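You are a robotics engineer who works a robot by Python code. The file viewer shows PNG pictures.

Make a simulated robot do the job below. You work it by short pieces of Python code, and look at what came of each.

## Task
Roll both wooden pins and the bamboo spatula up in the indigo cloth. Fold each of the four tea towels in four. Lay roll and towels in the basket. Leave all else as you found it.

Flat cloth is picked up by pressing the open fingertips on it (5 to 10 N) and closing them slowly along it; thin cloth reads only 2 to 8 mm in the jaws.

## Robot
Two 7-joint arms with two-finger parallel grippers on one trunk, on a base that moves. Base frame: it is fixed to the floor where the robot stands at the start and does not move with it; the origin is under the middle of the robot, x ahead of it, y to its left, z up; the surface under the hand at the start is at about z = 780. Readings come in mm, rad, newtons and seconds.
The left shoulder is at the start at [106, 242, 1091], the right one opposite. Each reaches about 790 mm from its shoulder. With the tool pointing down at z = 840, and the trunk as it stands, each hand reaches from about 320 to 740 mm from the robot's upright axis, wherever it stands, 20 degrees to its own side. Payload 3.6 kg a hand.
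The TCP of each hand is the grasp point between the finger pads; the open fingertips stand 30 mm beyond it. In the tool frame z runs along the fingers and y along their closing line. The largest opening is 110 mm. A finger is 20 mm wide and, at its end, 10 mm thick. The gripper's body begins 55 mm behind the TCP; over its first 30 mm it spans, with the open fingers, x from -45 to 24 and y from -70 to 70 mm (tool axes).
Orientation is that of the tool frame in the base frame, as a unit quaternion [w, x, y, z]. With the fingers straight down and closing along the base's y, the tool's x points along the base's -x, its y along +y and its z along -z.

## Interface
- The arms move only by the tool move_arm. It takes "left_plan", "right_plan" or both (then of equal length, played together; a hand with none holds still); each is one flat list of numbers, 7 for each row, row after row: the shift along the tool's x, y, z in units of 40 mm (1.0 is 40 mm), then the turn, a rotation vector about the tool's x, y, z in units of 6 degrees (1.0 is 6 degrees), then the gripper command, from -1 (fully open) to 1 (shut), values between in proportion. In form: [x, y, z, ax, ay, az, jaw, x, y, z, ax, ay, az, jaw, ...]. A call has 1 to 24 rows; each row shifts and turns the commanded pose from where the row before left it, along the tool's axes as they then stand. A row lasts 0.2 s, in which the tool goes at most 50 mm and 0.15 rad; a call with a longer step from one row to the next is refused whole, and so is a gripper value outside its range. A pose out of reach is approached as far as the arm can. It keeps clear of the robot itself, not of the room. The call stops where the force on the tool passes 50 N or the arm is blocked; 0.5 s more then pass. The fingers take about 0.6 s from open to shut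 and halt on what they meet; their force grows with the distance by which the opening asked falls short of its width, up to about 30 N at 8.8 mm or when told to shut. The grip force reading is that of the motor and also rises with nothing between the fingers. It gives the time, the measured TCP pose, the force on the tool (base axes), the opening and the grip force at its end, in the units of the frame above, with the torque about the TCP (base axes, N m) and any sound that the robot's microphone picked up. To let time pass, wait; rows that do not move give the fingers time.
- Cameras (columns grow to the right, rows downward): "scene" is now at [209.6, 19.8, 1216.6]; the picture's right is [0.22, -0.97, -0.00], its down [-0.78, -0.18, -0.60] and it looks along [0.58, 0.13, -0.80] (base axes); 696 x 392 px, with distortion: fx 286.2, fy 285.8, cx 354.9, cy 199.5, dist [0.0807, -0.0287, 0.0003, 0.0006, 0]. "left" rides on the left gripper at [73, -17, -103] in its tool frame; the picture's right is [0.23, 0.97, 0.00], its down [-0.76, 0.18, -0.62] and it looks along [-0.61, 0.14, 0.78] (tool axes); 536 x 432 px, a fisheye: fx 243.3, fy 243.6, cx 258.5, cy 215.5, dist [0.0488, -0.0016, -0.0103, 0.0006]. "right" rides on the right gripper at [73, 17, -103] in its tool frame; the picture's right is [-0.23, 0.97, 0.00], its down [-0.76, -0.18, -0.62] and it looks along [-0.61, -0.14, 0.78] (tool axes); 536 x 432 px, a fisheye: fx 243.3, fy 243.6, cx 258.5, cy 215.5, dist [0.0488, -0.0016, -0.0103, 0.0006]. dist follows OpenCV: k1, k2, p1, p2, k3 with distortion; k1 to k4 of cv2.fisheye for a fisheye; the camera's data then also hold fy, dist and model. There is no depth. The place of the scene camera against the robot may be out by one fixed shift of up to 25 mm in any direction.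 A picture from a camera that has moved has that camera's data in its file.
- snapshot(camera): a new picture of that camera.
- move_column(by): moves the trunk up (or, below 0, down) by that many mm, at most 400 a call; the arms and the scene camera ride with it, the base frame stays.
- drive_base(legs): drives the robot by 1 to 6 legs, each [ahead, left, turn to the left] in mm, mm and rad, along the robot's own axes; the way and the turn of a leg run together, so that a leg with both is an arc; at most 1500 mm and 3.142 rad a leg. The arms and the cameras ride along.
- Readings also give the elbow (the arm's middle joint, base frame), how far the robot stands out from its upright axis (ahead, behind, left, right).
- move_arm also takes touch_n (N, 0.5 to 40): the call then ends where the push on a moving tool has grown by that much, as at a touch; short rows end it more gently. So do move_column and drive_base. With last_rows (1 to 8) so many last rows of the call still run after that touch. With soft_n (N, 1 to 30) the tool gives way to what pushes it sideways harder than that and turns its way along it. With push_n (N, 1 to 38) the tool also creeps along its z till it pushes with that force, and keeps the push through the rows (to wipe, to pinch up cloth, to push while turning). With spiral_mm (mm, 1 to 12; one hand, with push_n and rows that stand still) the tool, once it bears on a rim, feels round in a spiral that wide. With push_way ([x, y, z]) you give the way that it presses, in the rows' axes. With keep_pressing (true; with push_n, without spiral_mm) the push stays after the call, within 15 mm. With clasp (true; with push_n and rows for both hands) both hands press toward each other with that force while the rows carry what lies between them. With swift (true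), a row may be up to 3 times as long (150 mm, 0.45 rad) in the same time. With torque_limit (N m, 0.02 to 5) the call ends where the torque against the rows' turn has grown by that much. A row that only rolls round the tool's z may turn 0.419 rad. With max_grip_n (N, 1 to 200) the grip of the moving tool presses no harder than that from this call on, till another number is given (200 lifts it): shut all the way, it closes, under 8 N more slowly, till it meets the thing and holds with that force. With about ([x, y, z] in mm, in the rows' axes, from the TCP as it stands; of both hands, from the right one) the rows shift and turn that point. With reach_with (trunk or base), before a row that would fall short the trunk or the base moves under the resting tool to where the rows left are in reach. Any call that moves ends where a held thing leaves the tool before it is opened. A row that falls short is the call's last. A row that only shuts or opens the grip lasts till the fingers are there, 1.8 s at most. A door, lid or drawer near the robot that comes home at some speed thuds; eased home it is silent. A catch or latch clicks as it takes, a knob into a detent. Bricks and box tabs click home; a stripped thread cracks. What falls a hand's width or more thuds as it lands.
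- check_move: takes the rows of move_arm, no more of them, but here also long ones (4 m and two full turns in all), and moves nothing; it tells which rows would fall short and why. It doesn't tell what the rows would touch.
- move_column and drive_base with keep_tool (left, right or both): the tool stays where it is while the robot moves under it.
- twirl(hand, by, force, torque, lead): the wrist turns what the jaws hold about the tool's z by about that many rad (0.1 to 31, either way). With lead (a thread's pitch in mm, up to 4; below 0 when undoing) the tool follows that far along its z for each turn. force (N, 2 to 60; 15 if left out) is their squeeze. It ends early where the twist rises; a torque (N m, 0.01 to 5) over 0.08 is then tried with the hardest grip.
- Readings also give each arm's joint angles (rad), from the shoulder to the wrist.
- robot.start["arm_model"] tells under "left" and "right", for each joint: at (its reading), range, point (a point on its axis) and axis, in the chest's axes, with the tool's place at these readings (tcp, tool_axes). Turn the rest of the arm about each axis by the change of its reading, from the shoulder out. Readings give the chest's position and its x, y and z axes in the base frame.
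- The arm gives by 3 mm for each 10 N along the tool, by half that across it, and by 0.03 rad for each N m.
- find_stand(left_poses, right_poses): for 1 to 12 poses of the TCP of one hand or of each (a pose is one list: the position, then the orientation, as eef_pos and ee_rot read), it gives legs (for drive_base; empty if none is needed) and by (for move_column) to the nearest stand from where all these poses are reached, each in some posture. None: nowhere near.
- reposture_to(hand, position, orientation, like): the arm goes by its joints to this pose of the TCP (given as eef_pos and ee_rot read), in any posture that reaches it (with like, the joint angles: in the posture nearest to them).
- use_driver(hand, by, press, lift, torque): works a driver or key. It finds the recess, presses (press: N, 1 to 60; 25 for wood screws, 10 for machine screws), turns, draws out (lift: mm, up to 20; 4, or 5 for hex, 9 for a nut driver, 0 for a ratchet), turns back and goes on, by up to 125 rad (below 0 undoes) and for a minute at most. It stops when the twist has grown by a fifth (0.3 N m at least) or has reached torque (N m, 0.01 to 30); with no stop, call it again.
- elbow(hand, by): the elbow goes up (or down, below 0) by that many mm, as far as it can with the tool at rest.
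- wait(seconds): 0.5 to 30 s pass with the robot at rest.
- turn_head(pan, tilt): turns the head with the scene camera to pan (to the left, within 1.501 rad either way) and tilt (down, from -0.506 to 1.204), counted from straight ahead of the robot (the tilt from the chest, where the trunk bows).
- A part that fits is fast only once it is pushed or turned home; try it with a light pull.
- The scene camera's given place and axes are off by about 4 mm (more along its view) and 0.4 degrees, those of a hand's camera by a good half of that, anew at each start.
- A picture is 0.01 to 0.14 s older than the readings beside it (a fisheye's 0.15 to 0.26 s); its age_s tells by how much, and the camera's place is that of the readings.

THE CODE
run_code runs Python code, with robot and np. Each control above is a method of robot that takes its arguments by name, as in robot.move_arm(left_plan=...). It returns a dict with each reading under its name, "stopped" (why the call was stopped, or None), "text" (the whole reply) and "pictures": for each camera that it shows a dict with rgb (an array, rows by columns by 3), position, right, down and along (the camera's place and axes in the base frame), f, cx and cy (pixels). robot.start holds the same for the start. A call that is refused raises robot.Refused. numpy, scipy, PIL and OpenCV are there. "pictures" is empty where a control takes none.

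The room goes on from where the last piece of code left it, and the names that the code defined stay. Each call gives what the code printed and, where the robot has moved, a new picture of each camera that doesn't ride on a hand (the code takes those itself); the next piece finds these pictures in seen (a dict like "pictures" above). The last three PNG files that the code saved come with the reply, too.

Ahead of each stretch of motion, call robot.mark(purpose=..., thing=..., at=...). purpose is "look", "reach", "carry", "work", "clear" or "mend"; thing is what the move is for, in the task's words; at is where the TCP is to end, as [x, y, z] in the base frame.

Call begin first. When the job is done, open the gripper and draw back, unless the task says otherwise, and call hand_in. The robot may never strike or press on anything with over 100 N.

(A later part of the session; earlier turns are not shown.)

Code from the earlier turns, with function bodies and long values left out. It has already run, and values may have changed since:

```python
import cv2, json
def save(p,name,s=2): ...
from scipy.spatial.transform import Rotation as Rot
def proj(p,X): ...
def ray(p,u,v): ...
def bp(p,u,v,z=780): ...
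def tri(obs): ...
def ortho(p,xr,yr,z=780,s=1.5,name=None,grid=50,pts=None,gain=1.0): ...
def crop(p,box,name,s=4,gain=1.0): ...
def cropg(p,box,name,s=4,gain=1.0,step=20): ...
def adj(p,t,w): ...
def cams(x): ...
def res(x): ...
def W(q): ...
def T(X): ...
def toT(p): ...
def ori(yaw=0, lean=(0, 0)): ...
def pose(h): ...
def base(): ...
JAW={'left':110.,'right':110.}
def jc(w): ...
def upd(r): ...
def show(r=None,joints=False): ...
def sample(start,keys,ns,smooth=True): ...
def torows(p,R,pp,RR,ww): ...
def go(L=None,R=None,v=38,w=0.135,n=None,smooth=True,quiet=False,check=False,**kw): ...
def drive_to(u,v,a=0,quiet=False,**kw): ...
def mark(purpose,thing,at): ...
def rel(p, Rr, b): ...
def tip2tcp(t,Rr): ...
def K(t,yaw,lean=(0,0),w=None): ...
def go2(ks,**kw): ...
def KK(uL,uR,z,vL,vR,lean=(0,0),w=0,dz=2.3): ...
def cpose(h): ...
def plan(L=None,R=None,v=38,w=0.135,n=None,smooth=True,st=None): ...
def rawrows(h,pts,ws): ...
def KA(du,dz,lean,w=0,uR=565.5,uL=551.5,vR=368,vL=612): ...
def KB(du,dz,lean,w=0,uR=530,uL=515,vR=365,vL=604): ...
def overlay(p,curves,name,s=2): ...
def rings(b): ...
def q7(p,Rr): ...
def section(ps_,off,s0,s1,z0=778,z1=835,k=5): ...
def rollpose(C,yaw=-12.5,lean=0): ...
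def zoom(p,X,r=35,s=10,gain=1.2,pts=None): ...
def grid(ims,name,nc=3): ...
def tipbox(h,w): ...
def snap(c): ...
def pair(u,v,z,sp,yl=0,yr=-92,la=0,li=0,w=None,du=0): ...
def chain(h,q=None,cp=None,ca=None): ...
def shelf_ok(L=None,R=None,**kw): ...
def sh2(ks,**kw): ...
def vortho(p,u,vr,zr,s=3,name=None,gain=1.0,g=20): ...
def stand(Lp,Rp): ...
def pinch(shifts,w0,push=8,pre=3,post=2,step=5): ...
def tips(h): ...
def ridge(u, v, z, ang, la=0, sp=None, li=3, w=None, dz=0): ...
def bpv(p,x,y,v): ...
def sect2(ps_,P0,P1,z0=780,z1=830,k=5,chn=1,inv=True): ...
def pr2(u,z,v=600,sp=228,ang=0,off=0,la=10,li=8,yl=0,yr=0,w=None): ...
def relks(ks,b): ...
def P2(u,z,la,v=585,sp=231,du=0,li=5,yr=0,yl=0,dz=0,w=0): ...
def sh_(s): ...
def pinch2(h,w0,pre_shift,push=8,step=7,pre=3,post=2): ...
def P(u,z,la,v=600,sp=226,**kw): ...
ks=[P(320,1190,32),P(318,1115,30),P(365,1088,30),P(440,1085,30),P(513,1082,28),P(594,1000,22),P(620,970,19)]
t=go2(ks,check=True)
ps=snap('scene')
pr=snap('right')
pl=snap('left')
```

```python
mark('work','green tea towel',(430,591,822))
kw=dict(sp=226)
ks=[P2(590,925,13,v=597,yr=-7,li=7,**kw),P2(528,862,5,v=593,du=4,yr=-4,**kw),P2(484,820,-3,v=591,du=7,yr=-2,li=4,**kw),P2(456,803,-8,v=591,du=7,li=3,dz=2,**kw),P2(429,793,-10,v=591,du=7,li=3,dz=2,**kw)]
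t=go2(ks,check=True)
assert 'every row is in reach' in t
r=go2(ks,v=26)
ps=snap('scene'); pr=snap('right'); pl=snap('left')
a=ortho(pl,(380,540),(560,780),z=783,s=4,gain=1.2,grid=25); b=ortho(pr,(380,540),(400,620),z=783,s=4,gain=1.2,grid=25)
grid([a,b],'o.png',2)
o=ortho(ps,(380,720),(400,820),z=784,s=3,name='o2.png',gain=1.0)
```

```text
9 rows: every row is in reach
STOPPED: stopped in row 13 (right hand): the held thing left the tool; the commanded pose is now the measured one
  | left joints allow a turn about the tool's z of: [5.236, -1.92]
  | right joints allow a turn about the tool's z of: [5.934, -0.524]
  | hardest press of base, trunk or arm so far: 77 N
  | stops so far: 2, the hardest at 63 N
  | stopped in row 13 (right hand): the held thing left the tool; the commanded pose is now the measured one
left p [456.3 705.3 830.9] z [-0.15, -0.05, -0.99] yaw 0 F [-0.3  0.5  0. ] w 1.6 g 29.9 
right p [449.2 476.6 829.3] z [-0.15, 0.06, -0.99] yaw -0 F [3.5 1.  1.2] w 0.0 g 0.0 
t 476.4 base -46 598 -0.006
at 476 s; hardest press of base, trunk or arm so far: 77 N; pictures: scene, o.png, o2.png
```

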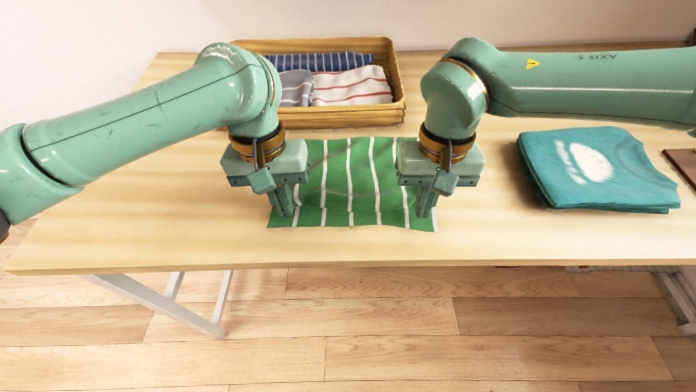

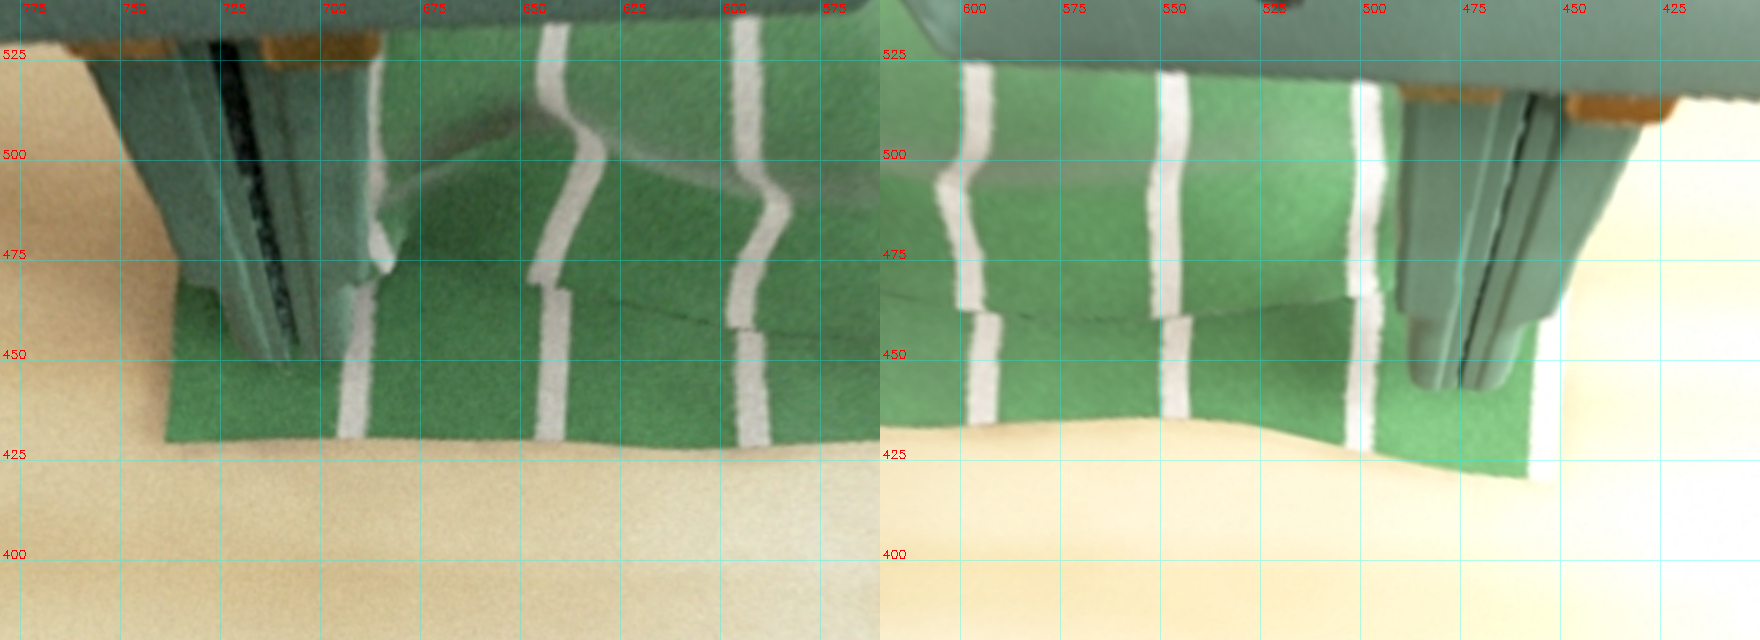

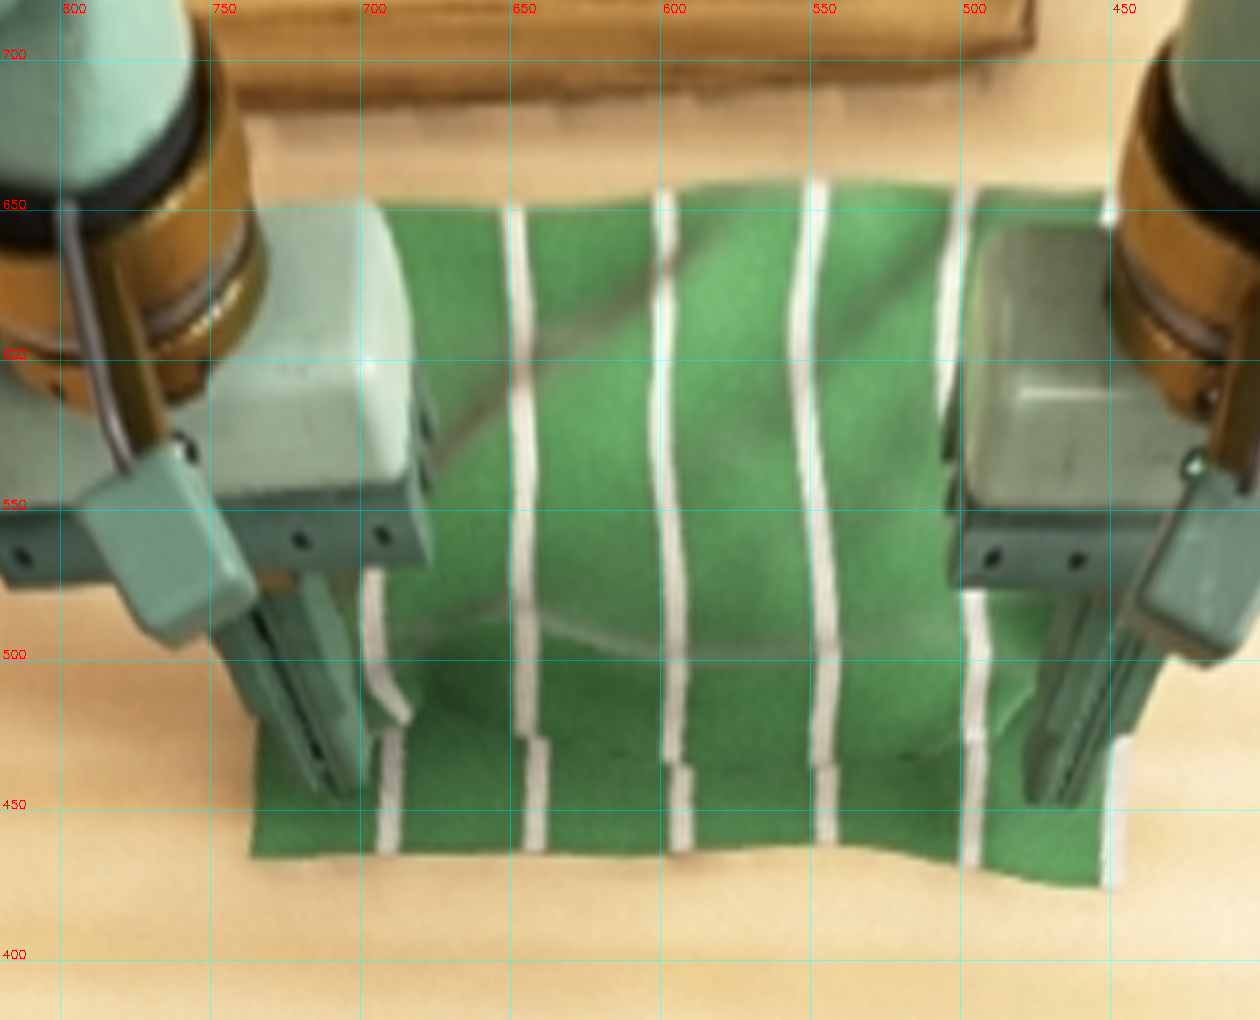

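```python
grid([cv2.resize(pl['rgb'],None,fx=1.6,fy=1.6,interpolation=cv2.INTER_CUBIC),cv2.resize(pr['rgb'],None,fx=1.6,fy=1.6,interpolation=cv2.INTER_CUBIC)],'h.png',2)
a=zoom(pl,(470,480,795),r=45,s=10,gain=1.3); b=zoom(ps,(470,480,795),r=45,s=10,gain=1.1)
grid([a,b],'z.png',2)
```

```text
at 476 s; hardest press of base, trunk or arm so far: 77 N; pictures: h.png, z.png
```

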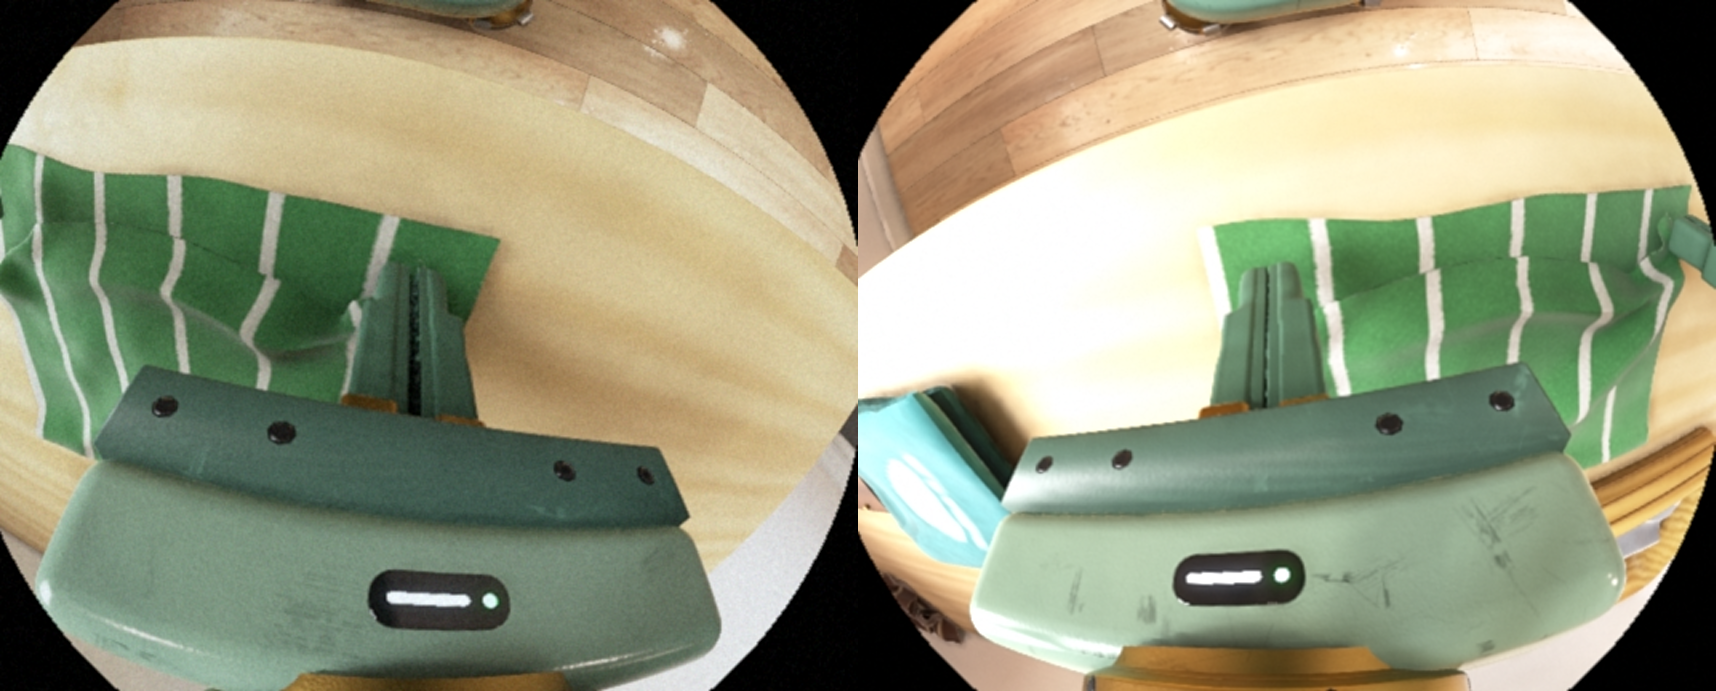

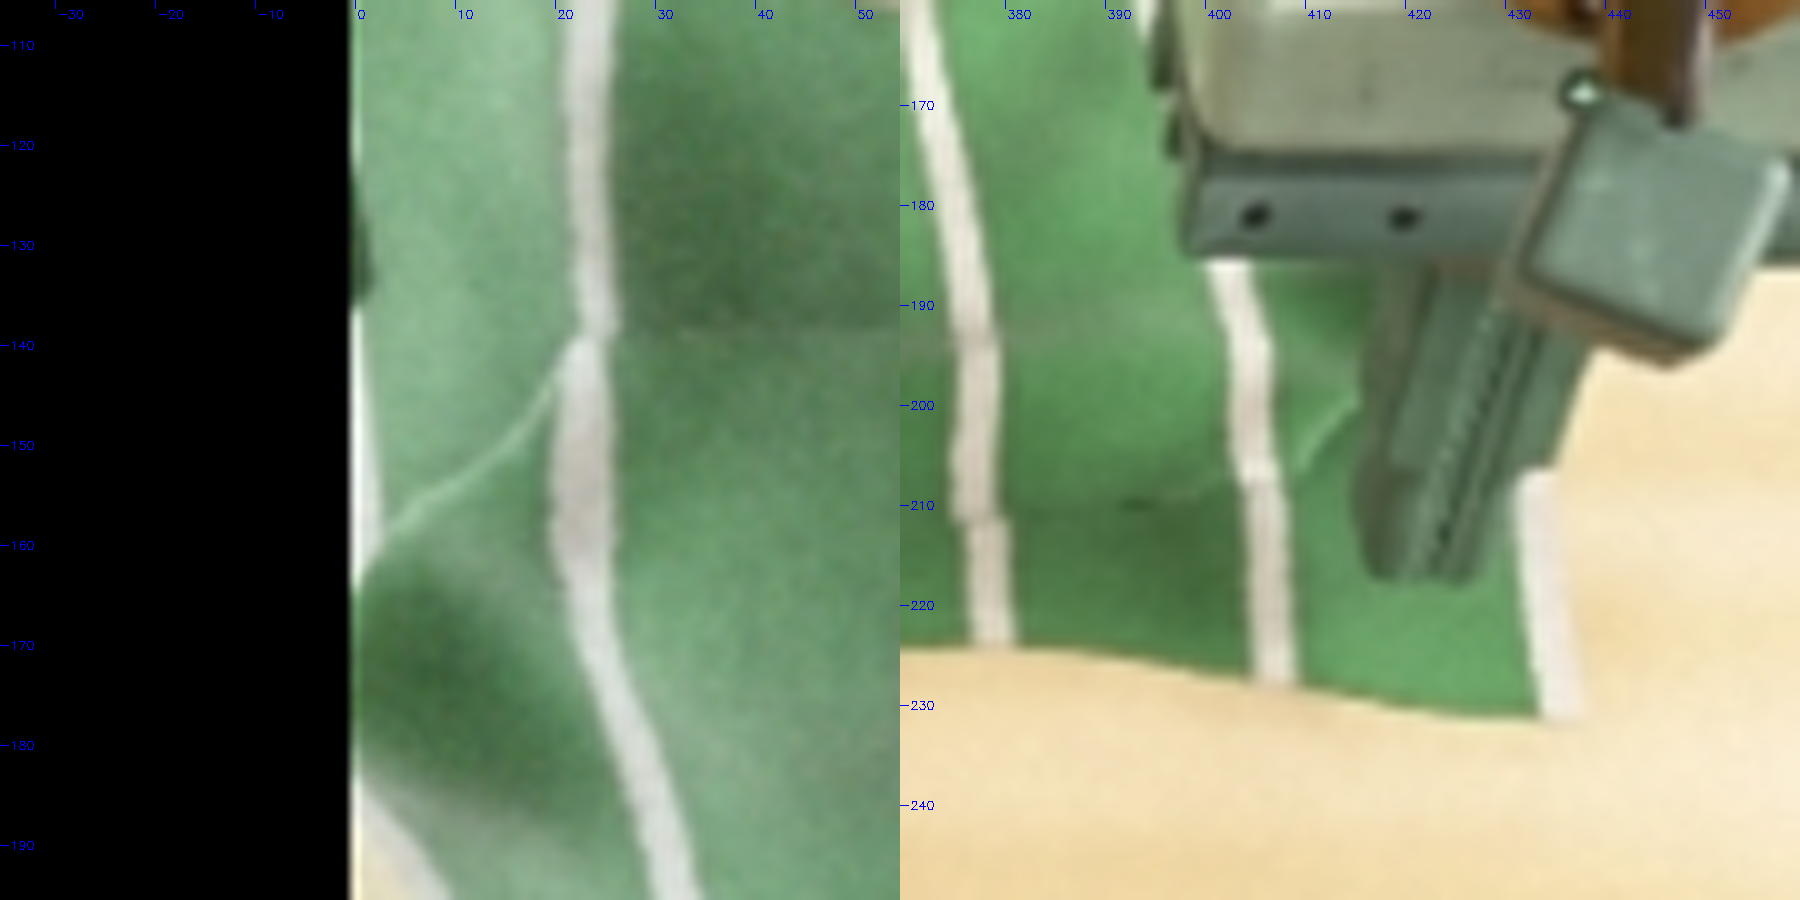

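```python
mark('mend','green tea towel',(470,470,820))
r=go(R=[K((445,472,804),0,(-4,1),w=40)],n=[3])
ps=snap('scene'); pr=snap('right'); pl=snap('left')
a=ortho(ps,(400,560),(410,570),z=783,s=5,gain=1.1,grid=10); b=ortho(pr,(400,560),(410,570),z=783,s=5,gain=1.0,grid=10)
grid([a,b],'o.png',2)
a=zoom(pr,(475,470,795),r=55,s=8,gain=0.9); b=zoom(ps,(475,470,795),r=55,s=8,gain=1.1)
grid([a,b],'z.png',2)
```

```text
| right joints allow a turn about the tool's z of: [5.934, -0.524]
  | hardest press of base, trunk or arm so far: 77 N
  | stops so far: 2, the hardest at 63 N
left p [456.6 705.2 831.1] z [-0.15, -0.05, -0.99] yaw -0 F [-0.1  0.5 -0.4] w 1.6 g 30.0 
right p [447.  471.4 833.6] z [-0.07, 0.01, -1.0] yaw -0 F [3.3 1.4 1.1] w 40.0 g 0.1 
t 477.2 base -46 598 -0.006
at 477 s; hardest press of base, trunk or arm so far: 77 N; pictures: scene, o.png, z.png
```

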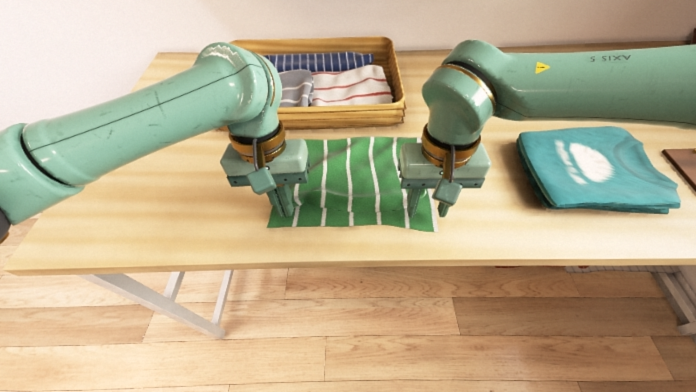

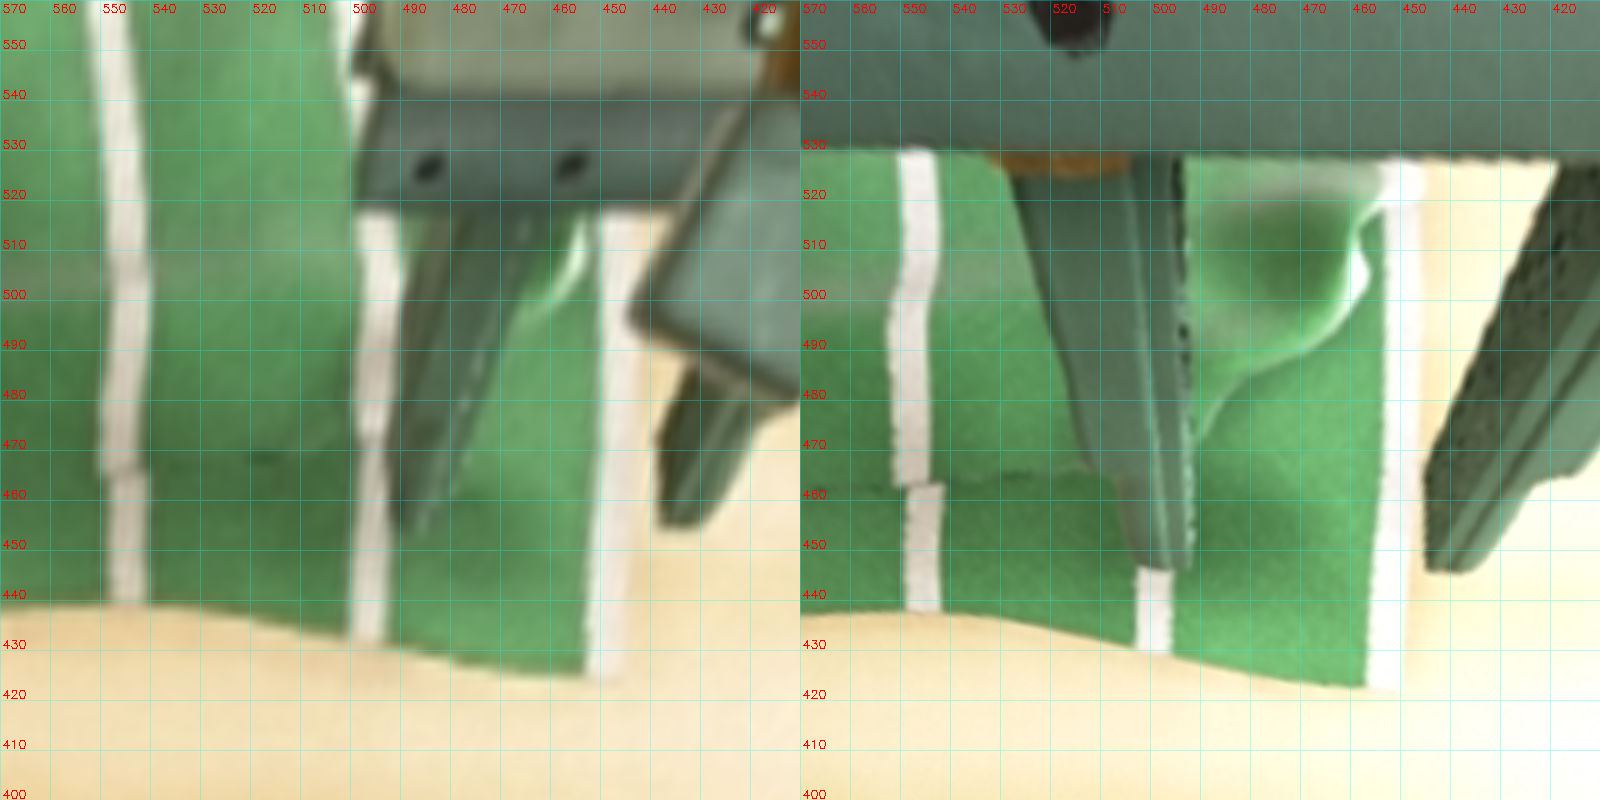

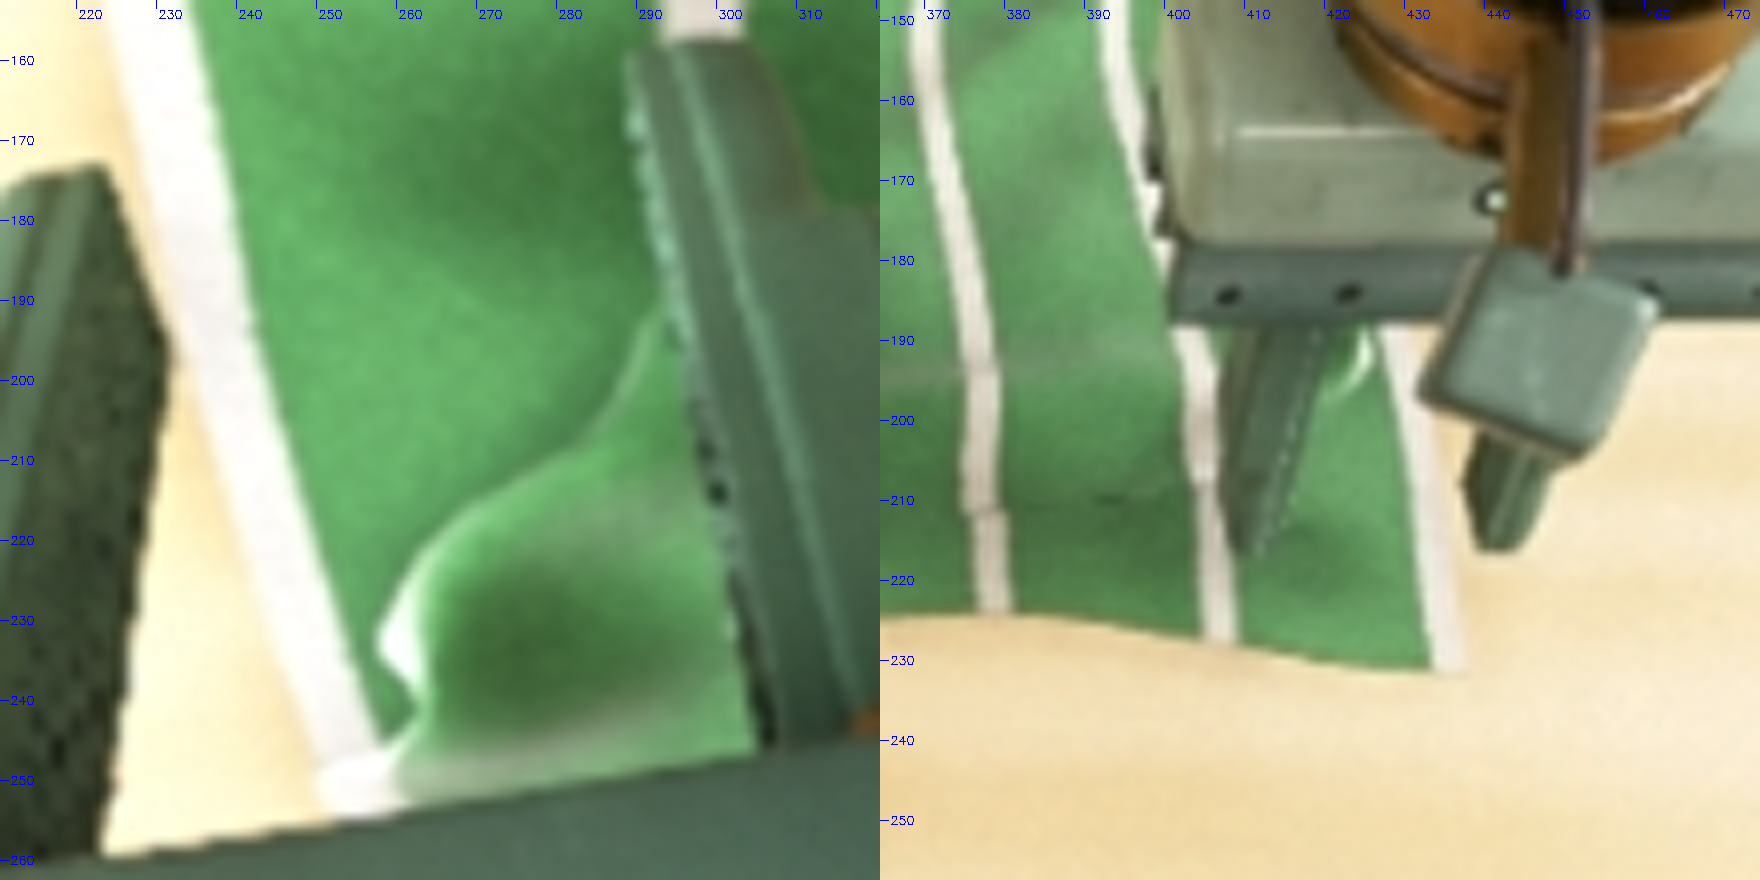

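```python
mark('look','green tea towel',(455,440,870))
r=go(R=[K((452,440,838),12,(12,14),w=70)],v=20)
ps=snap('scene'); pr2_=snap('right'); pl=snap('left')
a=ortho(ps,(400,600),(400,570),z=783,s=5,gain=1.1,grid=10); b=ortho(pr2_,(400,600),(400,570),z=783,s=5,gain=1.0,grid=10)
grid([a,b],'o.png',2)
a=zoom(pr2_,(495,470,795),r=45,s=10,gain=0.9); b=zoom(ps,(495,470,795),r=45,s=10,gain=1.1)
grid([a,b],'z.png',2)
```

```text
| right joints allow a turn about the tool's z of: [6.109, -0.524]
  | hardest press of base, trunk or arm so far: 77 N
  | stops so far: 2, the hardest at 63 N
left p [456.7 705.4 830.8] z [-0.15, -0.05, -0.99] yaw -0 F [0.  0.4 0.1] w 1.6 g 30.1 
right p [446.4 432.9 867. ] z [0.21, 0.24, -0.95] yaw 14 F [4.3 0.8 1.6] w 70.0 g 0.1 
t 478.5 base -46 598 -0.006
at 478 s; hardest press of base, trunk or arm so far: 77 N; pictures: scene, o.png, z.png
```

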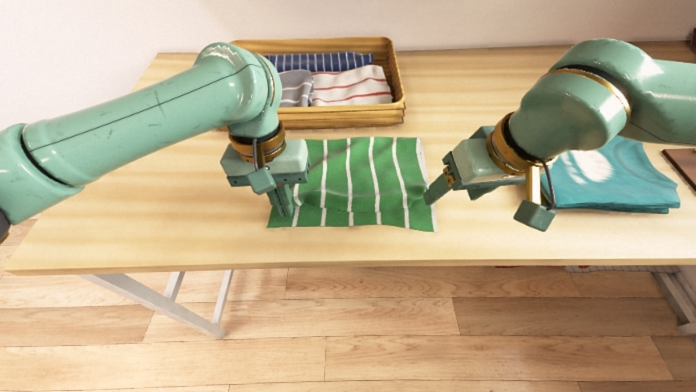

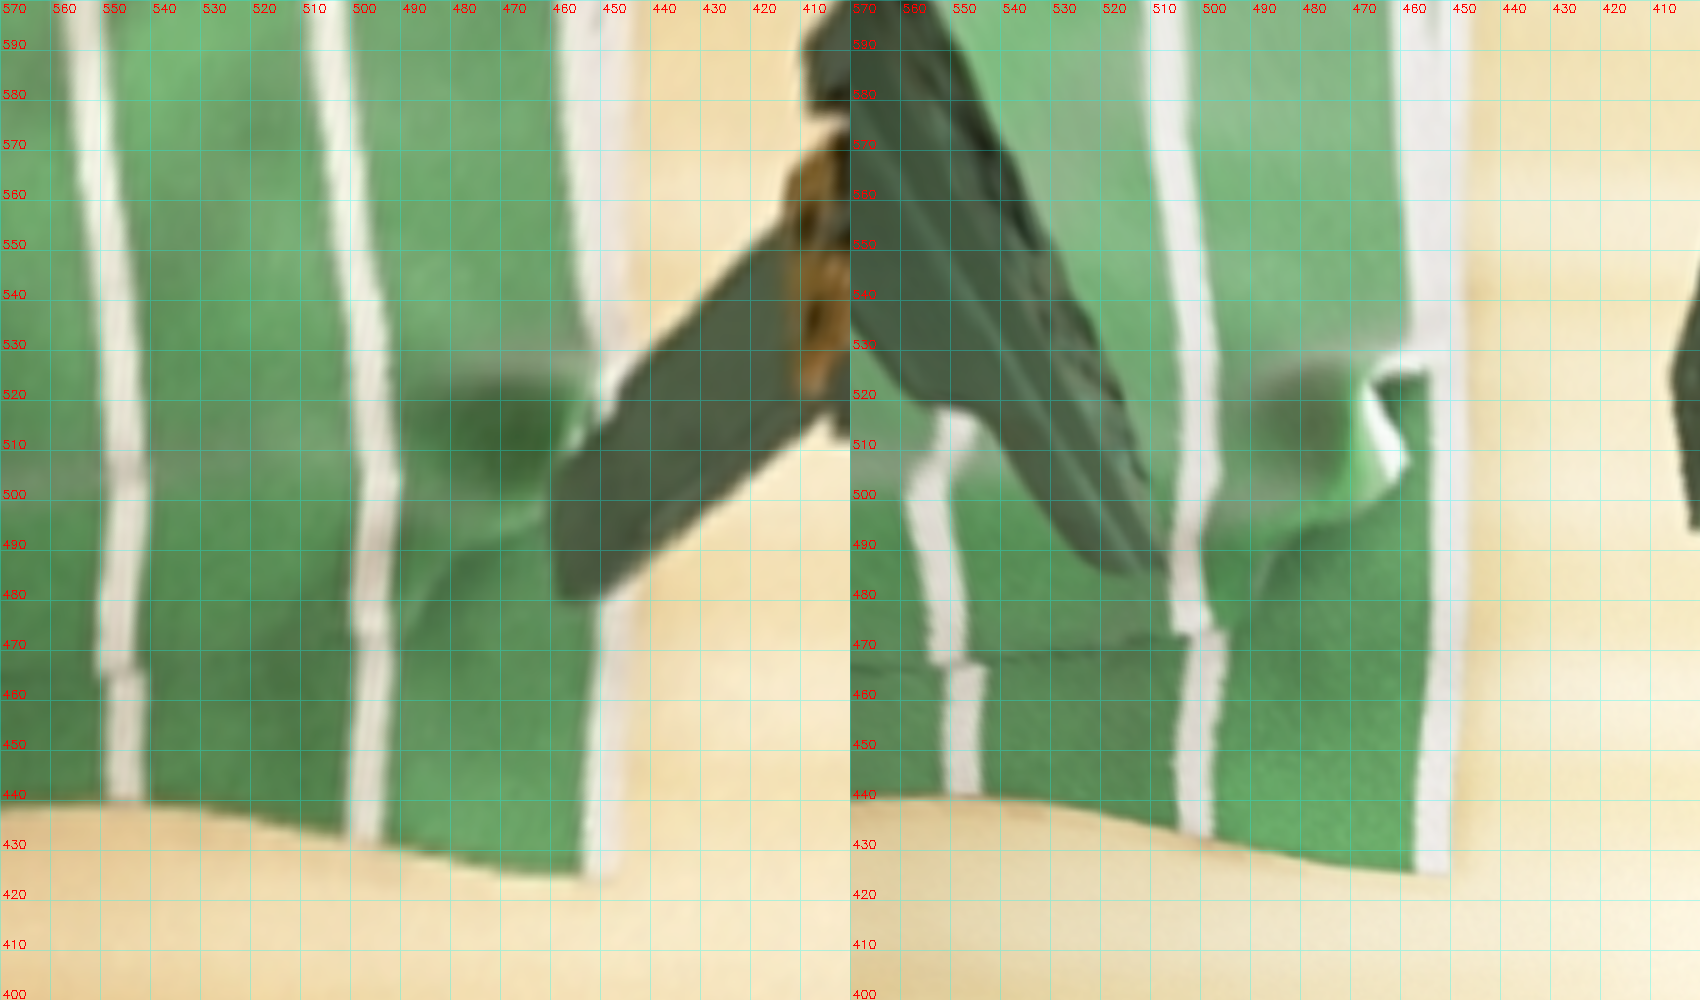

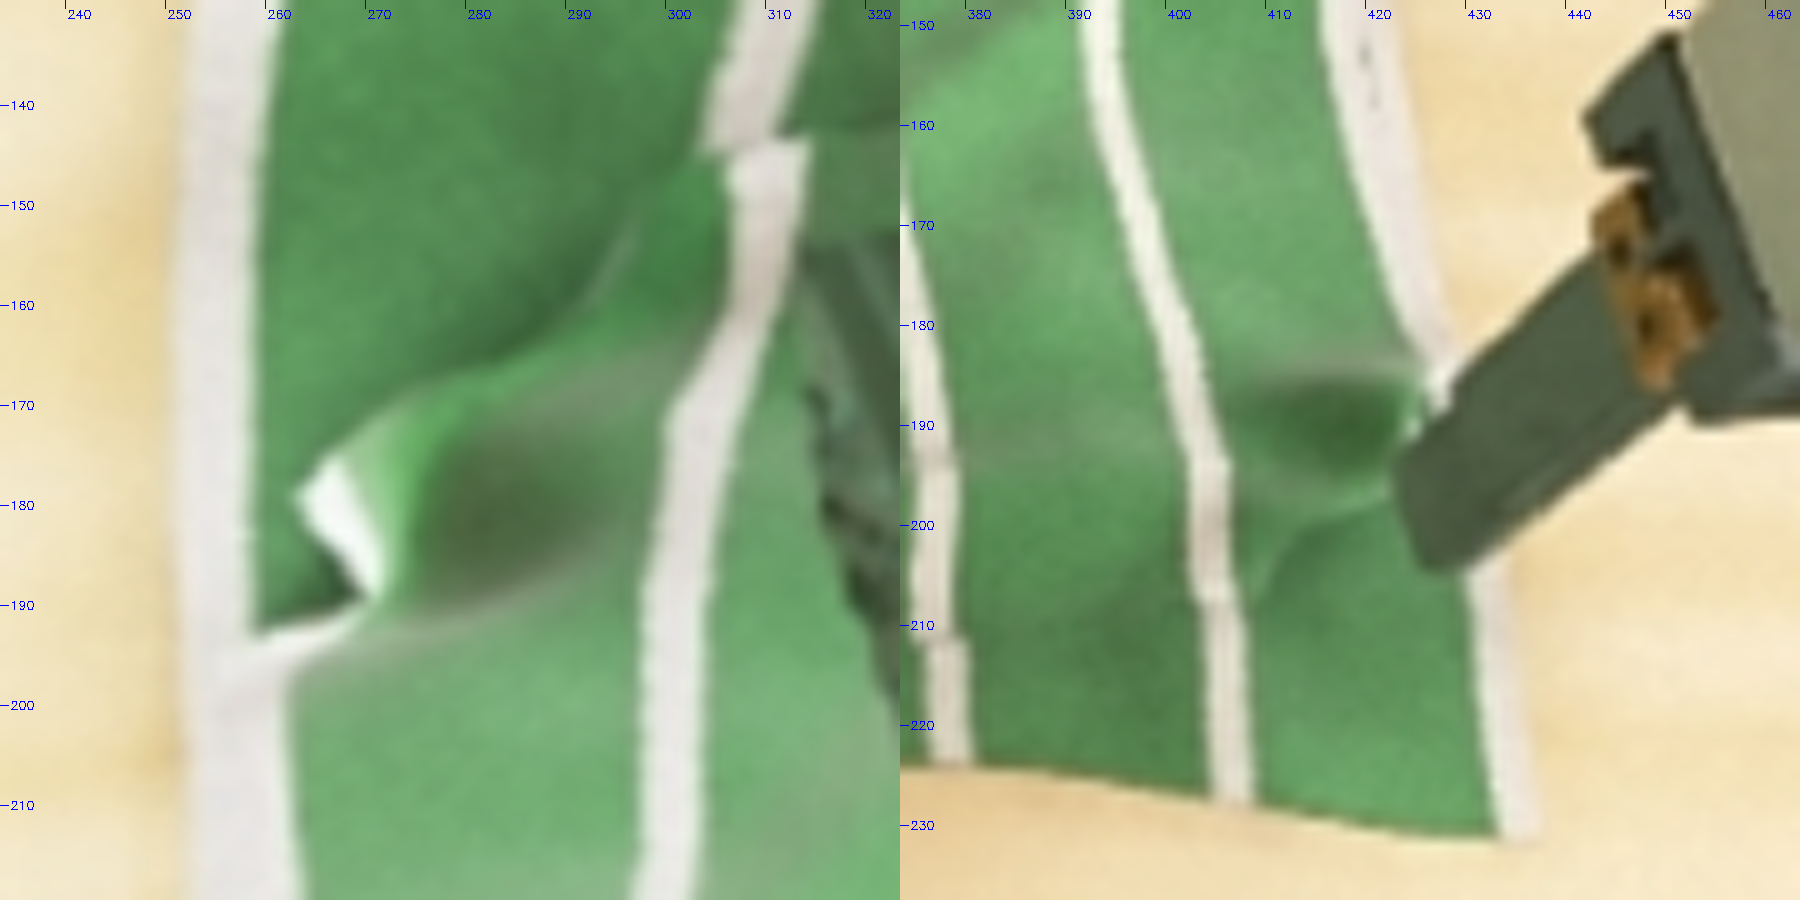

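```python
for a,b in [((257.5,233.5),(263,179)),((263,241),(270.5,189.5)),((262,223.5),(267.5,174.5)),((252,248),(255,194)),((282,207),(289,163))]:
    X,e=tri([(pr,*a),(pr2_,*b)]); print(np.round(X,1),np.round(e,1))
print(np.round(tri([(pr,*proj(pr,np.array([463,547,783.]))),(pr2_,*proj(pr2_,np.array([467,551,783.])))])[0],1))
```

```text
[501.7 456.6 788.3] [0.8 0.8]
[502.5 460.6 800.2] [2.4 2.4]
[495.8 461.4 787.1] [2.7 2.7]
[515.2 448.6 790.9] [2. 2.]
[482.  479.6 791.1] [3.1 3.1]
[459.4 543.2 792.3]
at 478 s; hardest press of base, trunk or arm so far: 77 N; pictures: none, as the robot has not moved
```

```python
mark('mend','green tea towel',(500,470,816))
def pinned(P0,w,b,yaw=0,a=0,s=1):
    Rr=ori(yaw,(a,b)); return np.array(P0,float)-Rr.apply([0,s*(w/2+9),30]),Rr
P0=np.array([499,488,785.])
r=go(R=[(*pinned(P0+[-4,-2,26],36,-4),36),(*pinned(P0,34,-6),34)],v=22,quiet=True)
pr=snap('right'); a=ortho(pr,(440,580),(410,550),z=783,s=6,gain=1.0,grid=10,name='o.png'); show(r)
```

```text
| right joints allow a turn about the tool's z of: [5.934, -0.524]
  | hardest press of base, trunk or arm so far: 77 N
  | stops so far: 2, the hardest at 63 N
left p [456.6 705.2 831.1] z [-0.15, -0.05, -0.99] yaw -0 F [-0.3  0.2 -0.2] w 1.6 g 29.7 
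right p [498.9 465.3 817.7] z [-0.0, -0.1, -0.99] yaw -1 F [2.9 1.4 1.3] w 33.0 g 0.0 
t 480.1 base -46 598 -0.006
at 480 s; hardest press of base, trunk or arm so far: 77 N; pictures: scene, o.png
```

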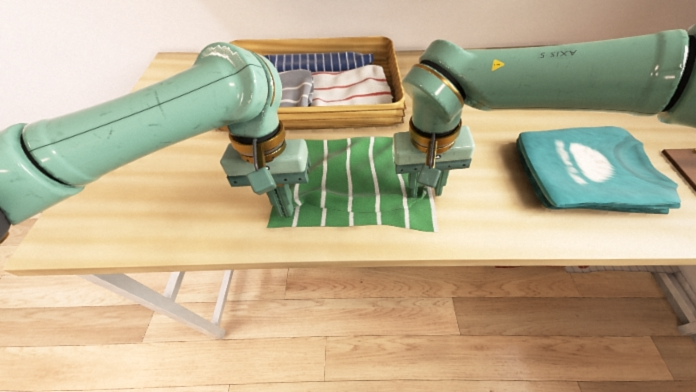

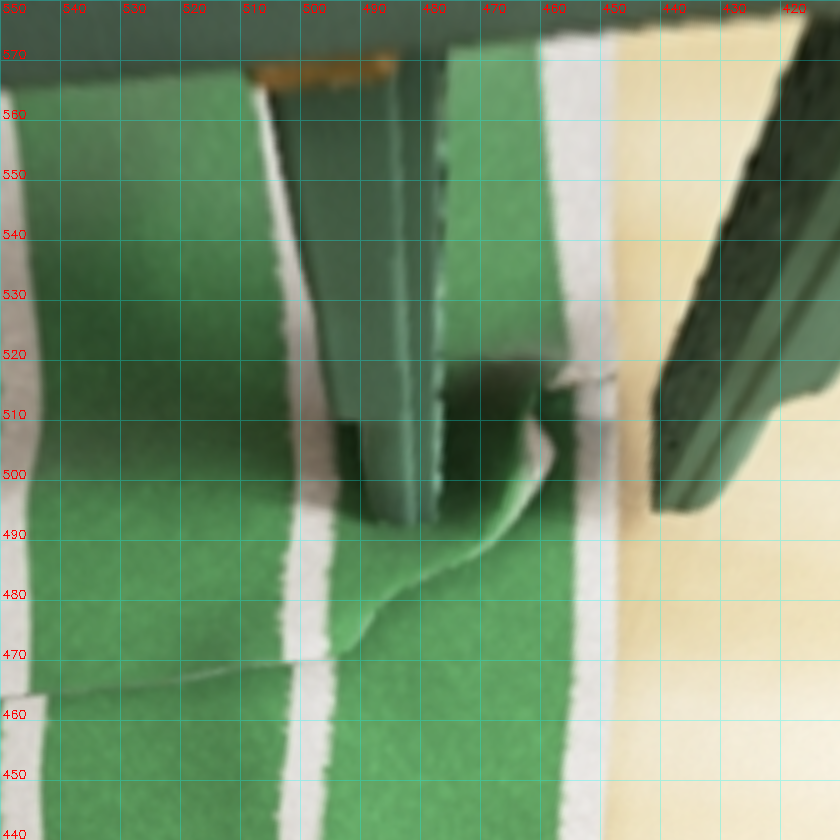

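```python
p0,R0c=cpose('right'); P0=p0+R0c.apply([0,17+9,30])
seq=[(34,34,-6),(34,34,-6),(26,26,-6),(19,19,-7),(12,12,-8),(0,6,-9),(0,2,-9),(0,2,-9),(0,2,-9)]
Ps=[];Rs=[]
for w,w2,b in seq:
    q,Rr=pinned(P0,w2,b); Ps.append(q); Rs.append(Rr)
rows=torows(p0,R0c,np.array(Ps),Rot.concatenate(Rs),[s[0] for s in seq]).ravel().tolist()
r=upd(robot.move_arm(right_plan=rows,push_n=4)); JAW['right']=0.; show(r)
pr=snap('right'); a=ortho(pr,(440,580),(410,550),z=783,s=6,gain=1.0,grid=10,name='o.png')
```

```text
| right joints allow a turn about the tool's z of: [5.76, -0.524]
  | hardest press of base, trunk or arm so far: 77 N
  | stops so far: 2, the hardest at 63 N
left p [456.5 705.2 830.9] z [-0.15, -0.05, -0.99] yaw -0 F [-0.1  0.2 -0.2] w 1.6 g 29.7 
right p [499.1 482.3 814.6] z [0.0, -0.16, -0.99] yaw 0 F [2.3 0.5 3.5] w 9.6 g 29.6 
t 482.2 base -46 598 -0.006
at 482 s; hardest press of base, trunk or arm so far: 77 N; pictures: scene, o.png
```

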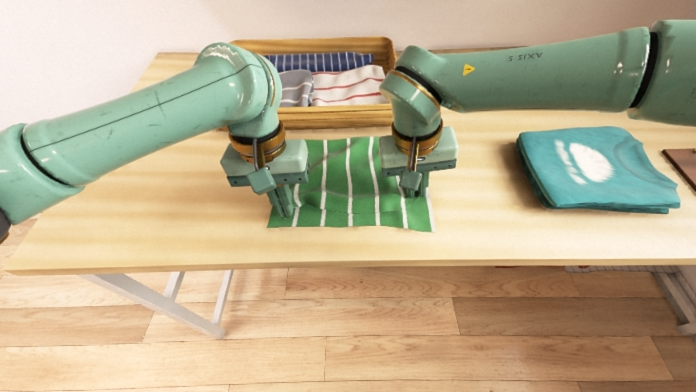

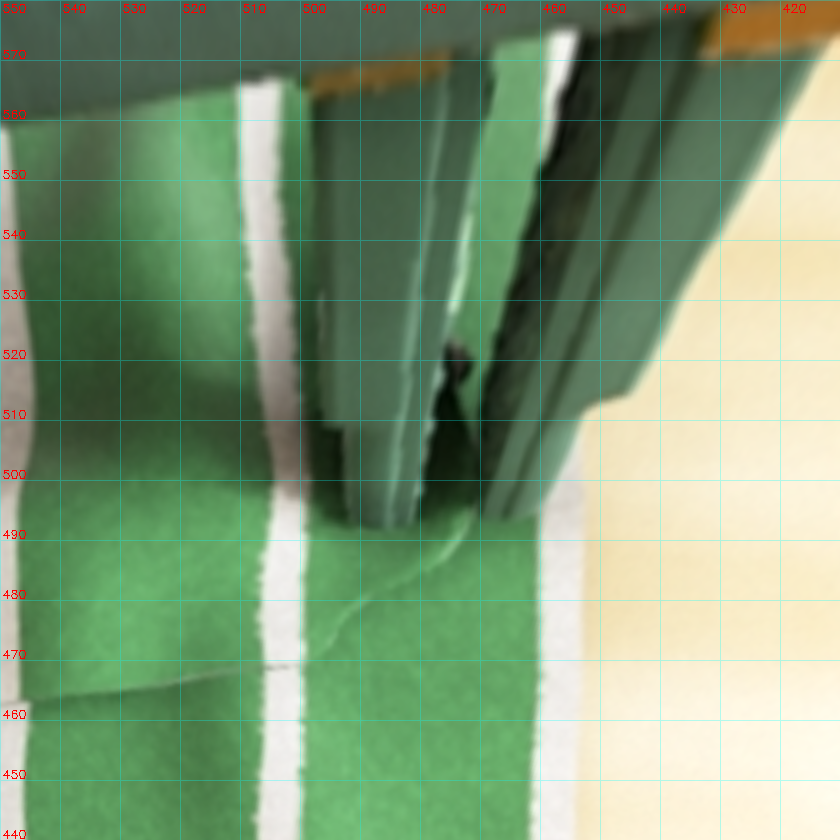

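```python
mark('work','green tea towel',(440,591,822))
L=[K((450,704,800),0,(-9,-3),w=0),K((433,705,794),0,(-10,-3),w=0)]
R=[K((490,476,795),0,(-2,-6),w=0),K((444,472,792),0,(-4,0),w=0)]
r=go(L=L,R=R,v=16)
ps=snap('scene'); pr=snap('right'); pl=snap('left')
a=ortho(pl,(380,540),(560,780),z=783,s=4,gain=1.2,grid=25); b=ortho(pr,(380,540),(400,620),z=783,s=4,gain=1.0,grid=25)
grid([a,b],'o.png',2)
o=ortho(ps,(380,720),(400,820),z=784,s=3,name='o2.png',gain=1.0)
```

```text
| left joints allow a turn about the tool's z of: [5.236, -1.92]
  | right joints allow a turn about the tool's z of: [5.934, -0.698]
  | hardest press of base, trunk or arm so far: 77 N
  | stops so far: 2, the hardest at 63 N
left p [437.6 707.4 823.4] z [-0.18, -0.06, -0.98] yaw 0 F [-0.3  0.2 -0.1] w 1.6 g 29.9 
right p [446.2 472.4 822.5] z [-0.07, 0.0, -1.0] yaw 0 F [3.7 1.4 1.2] w 9.4 g 29.7 
t 483.5 base -46 598 -0.006
at 484 s; hardest press of base, trunk or arm so far: 77 N; pictures: scene, o.png, o2.png
```

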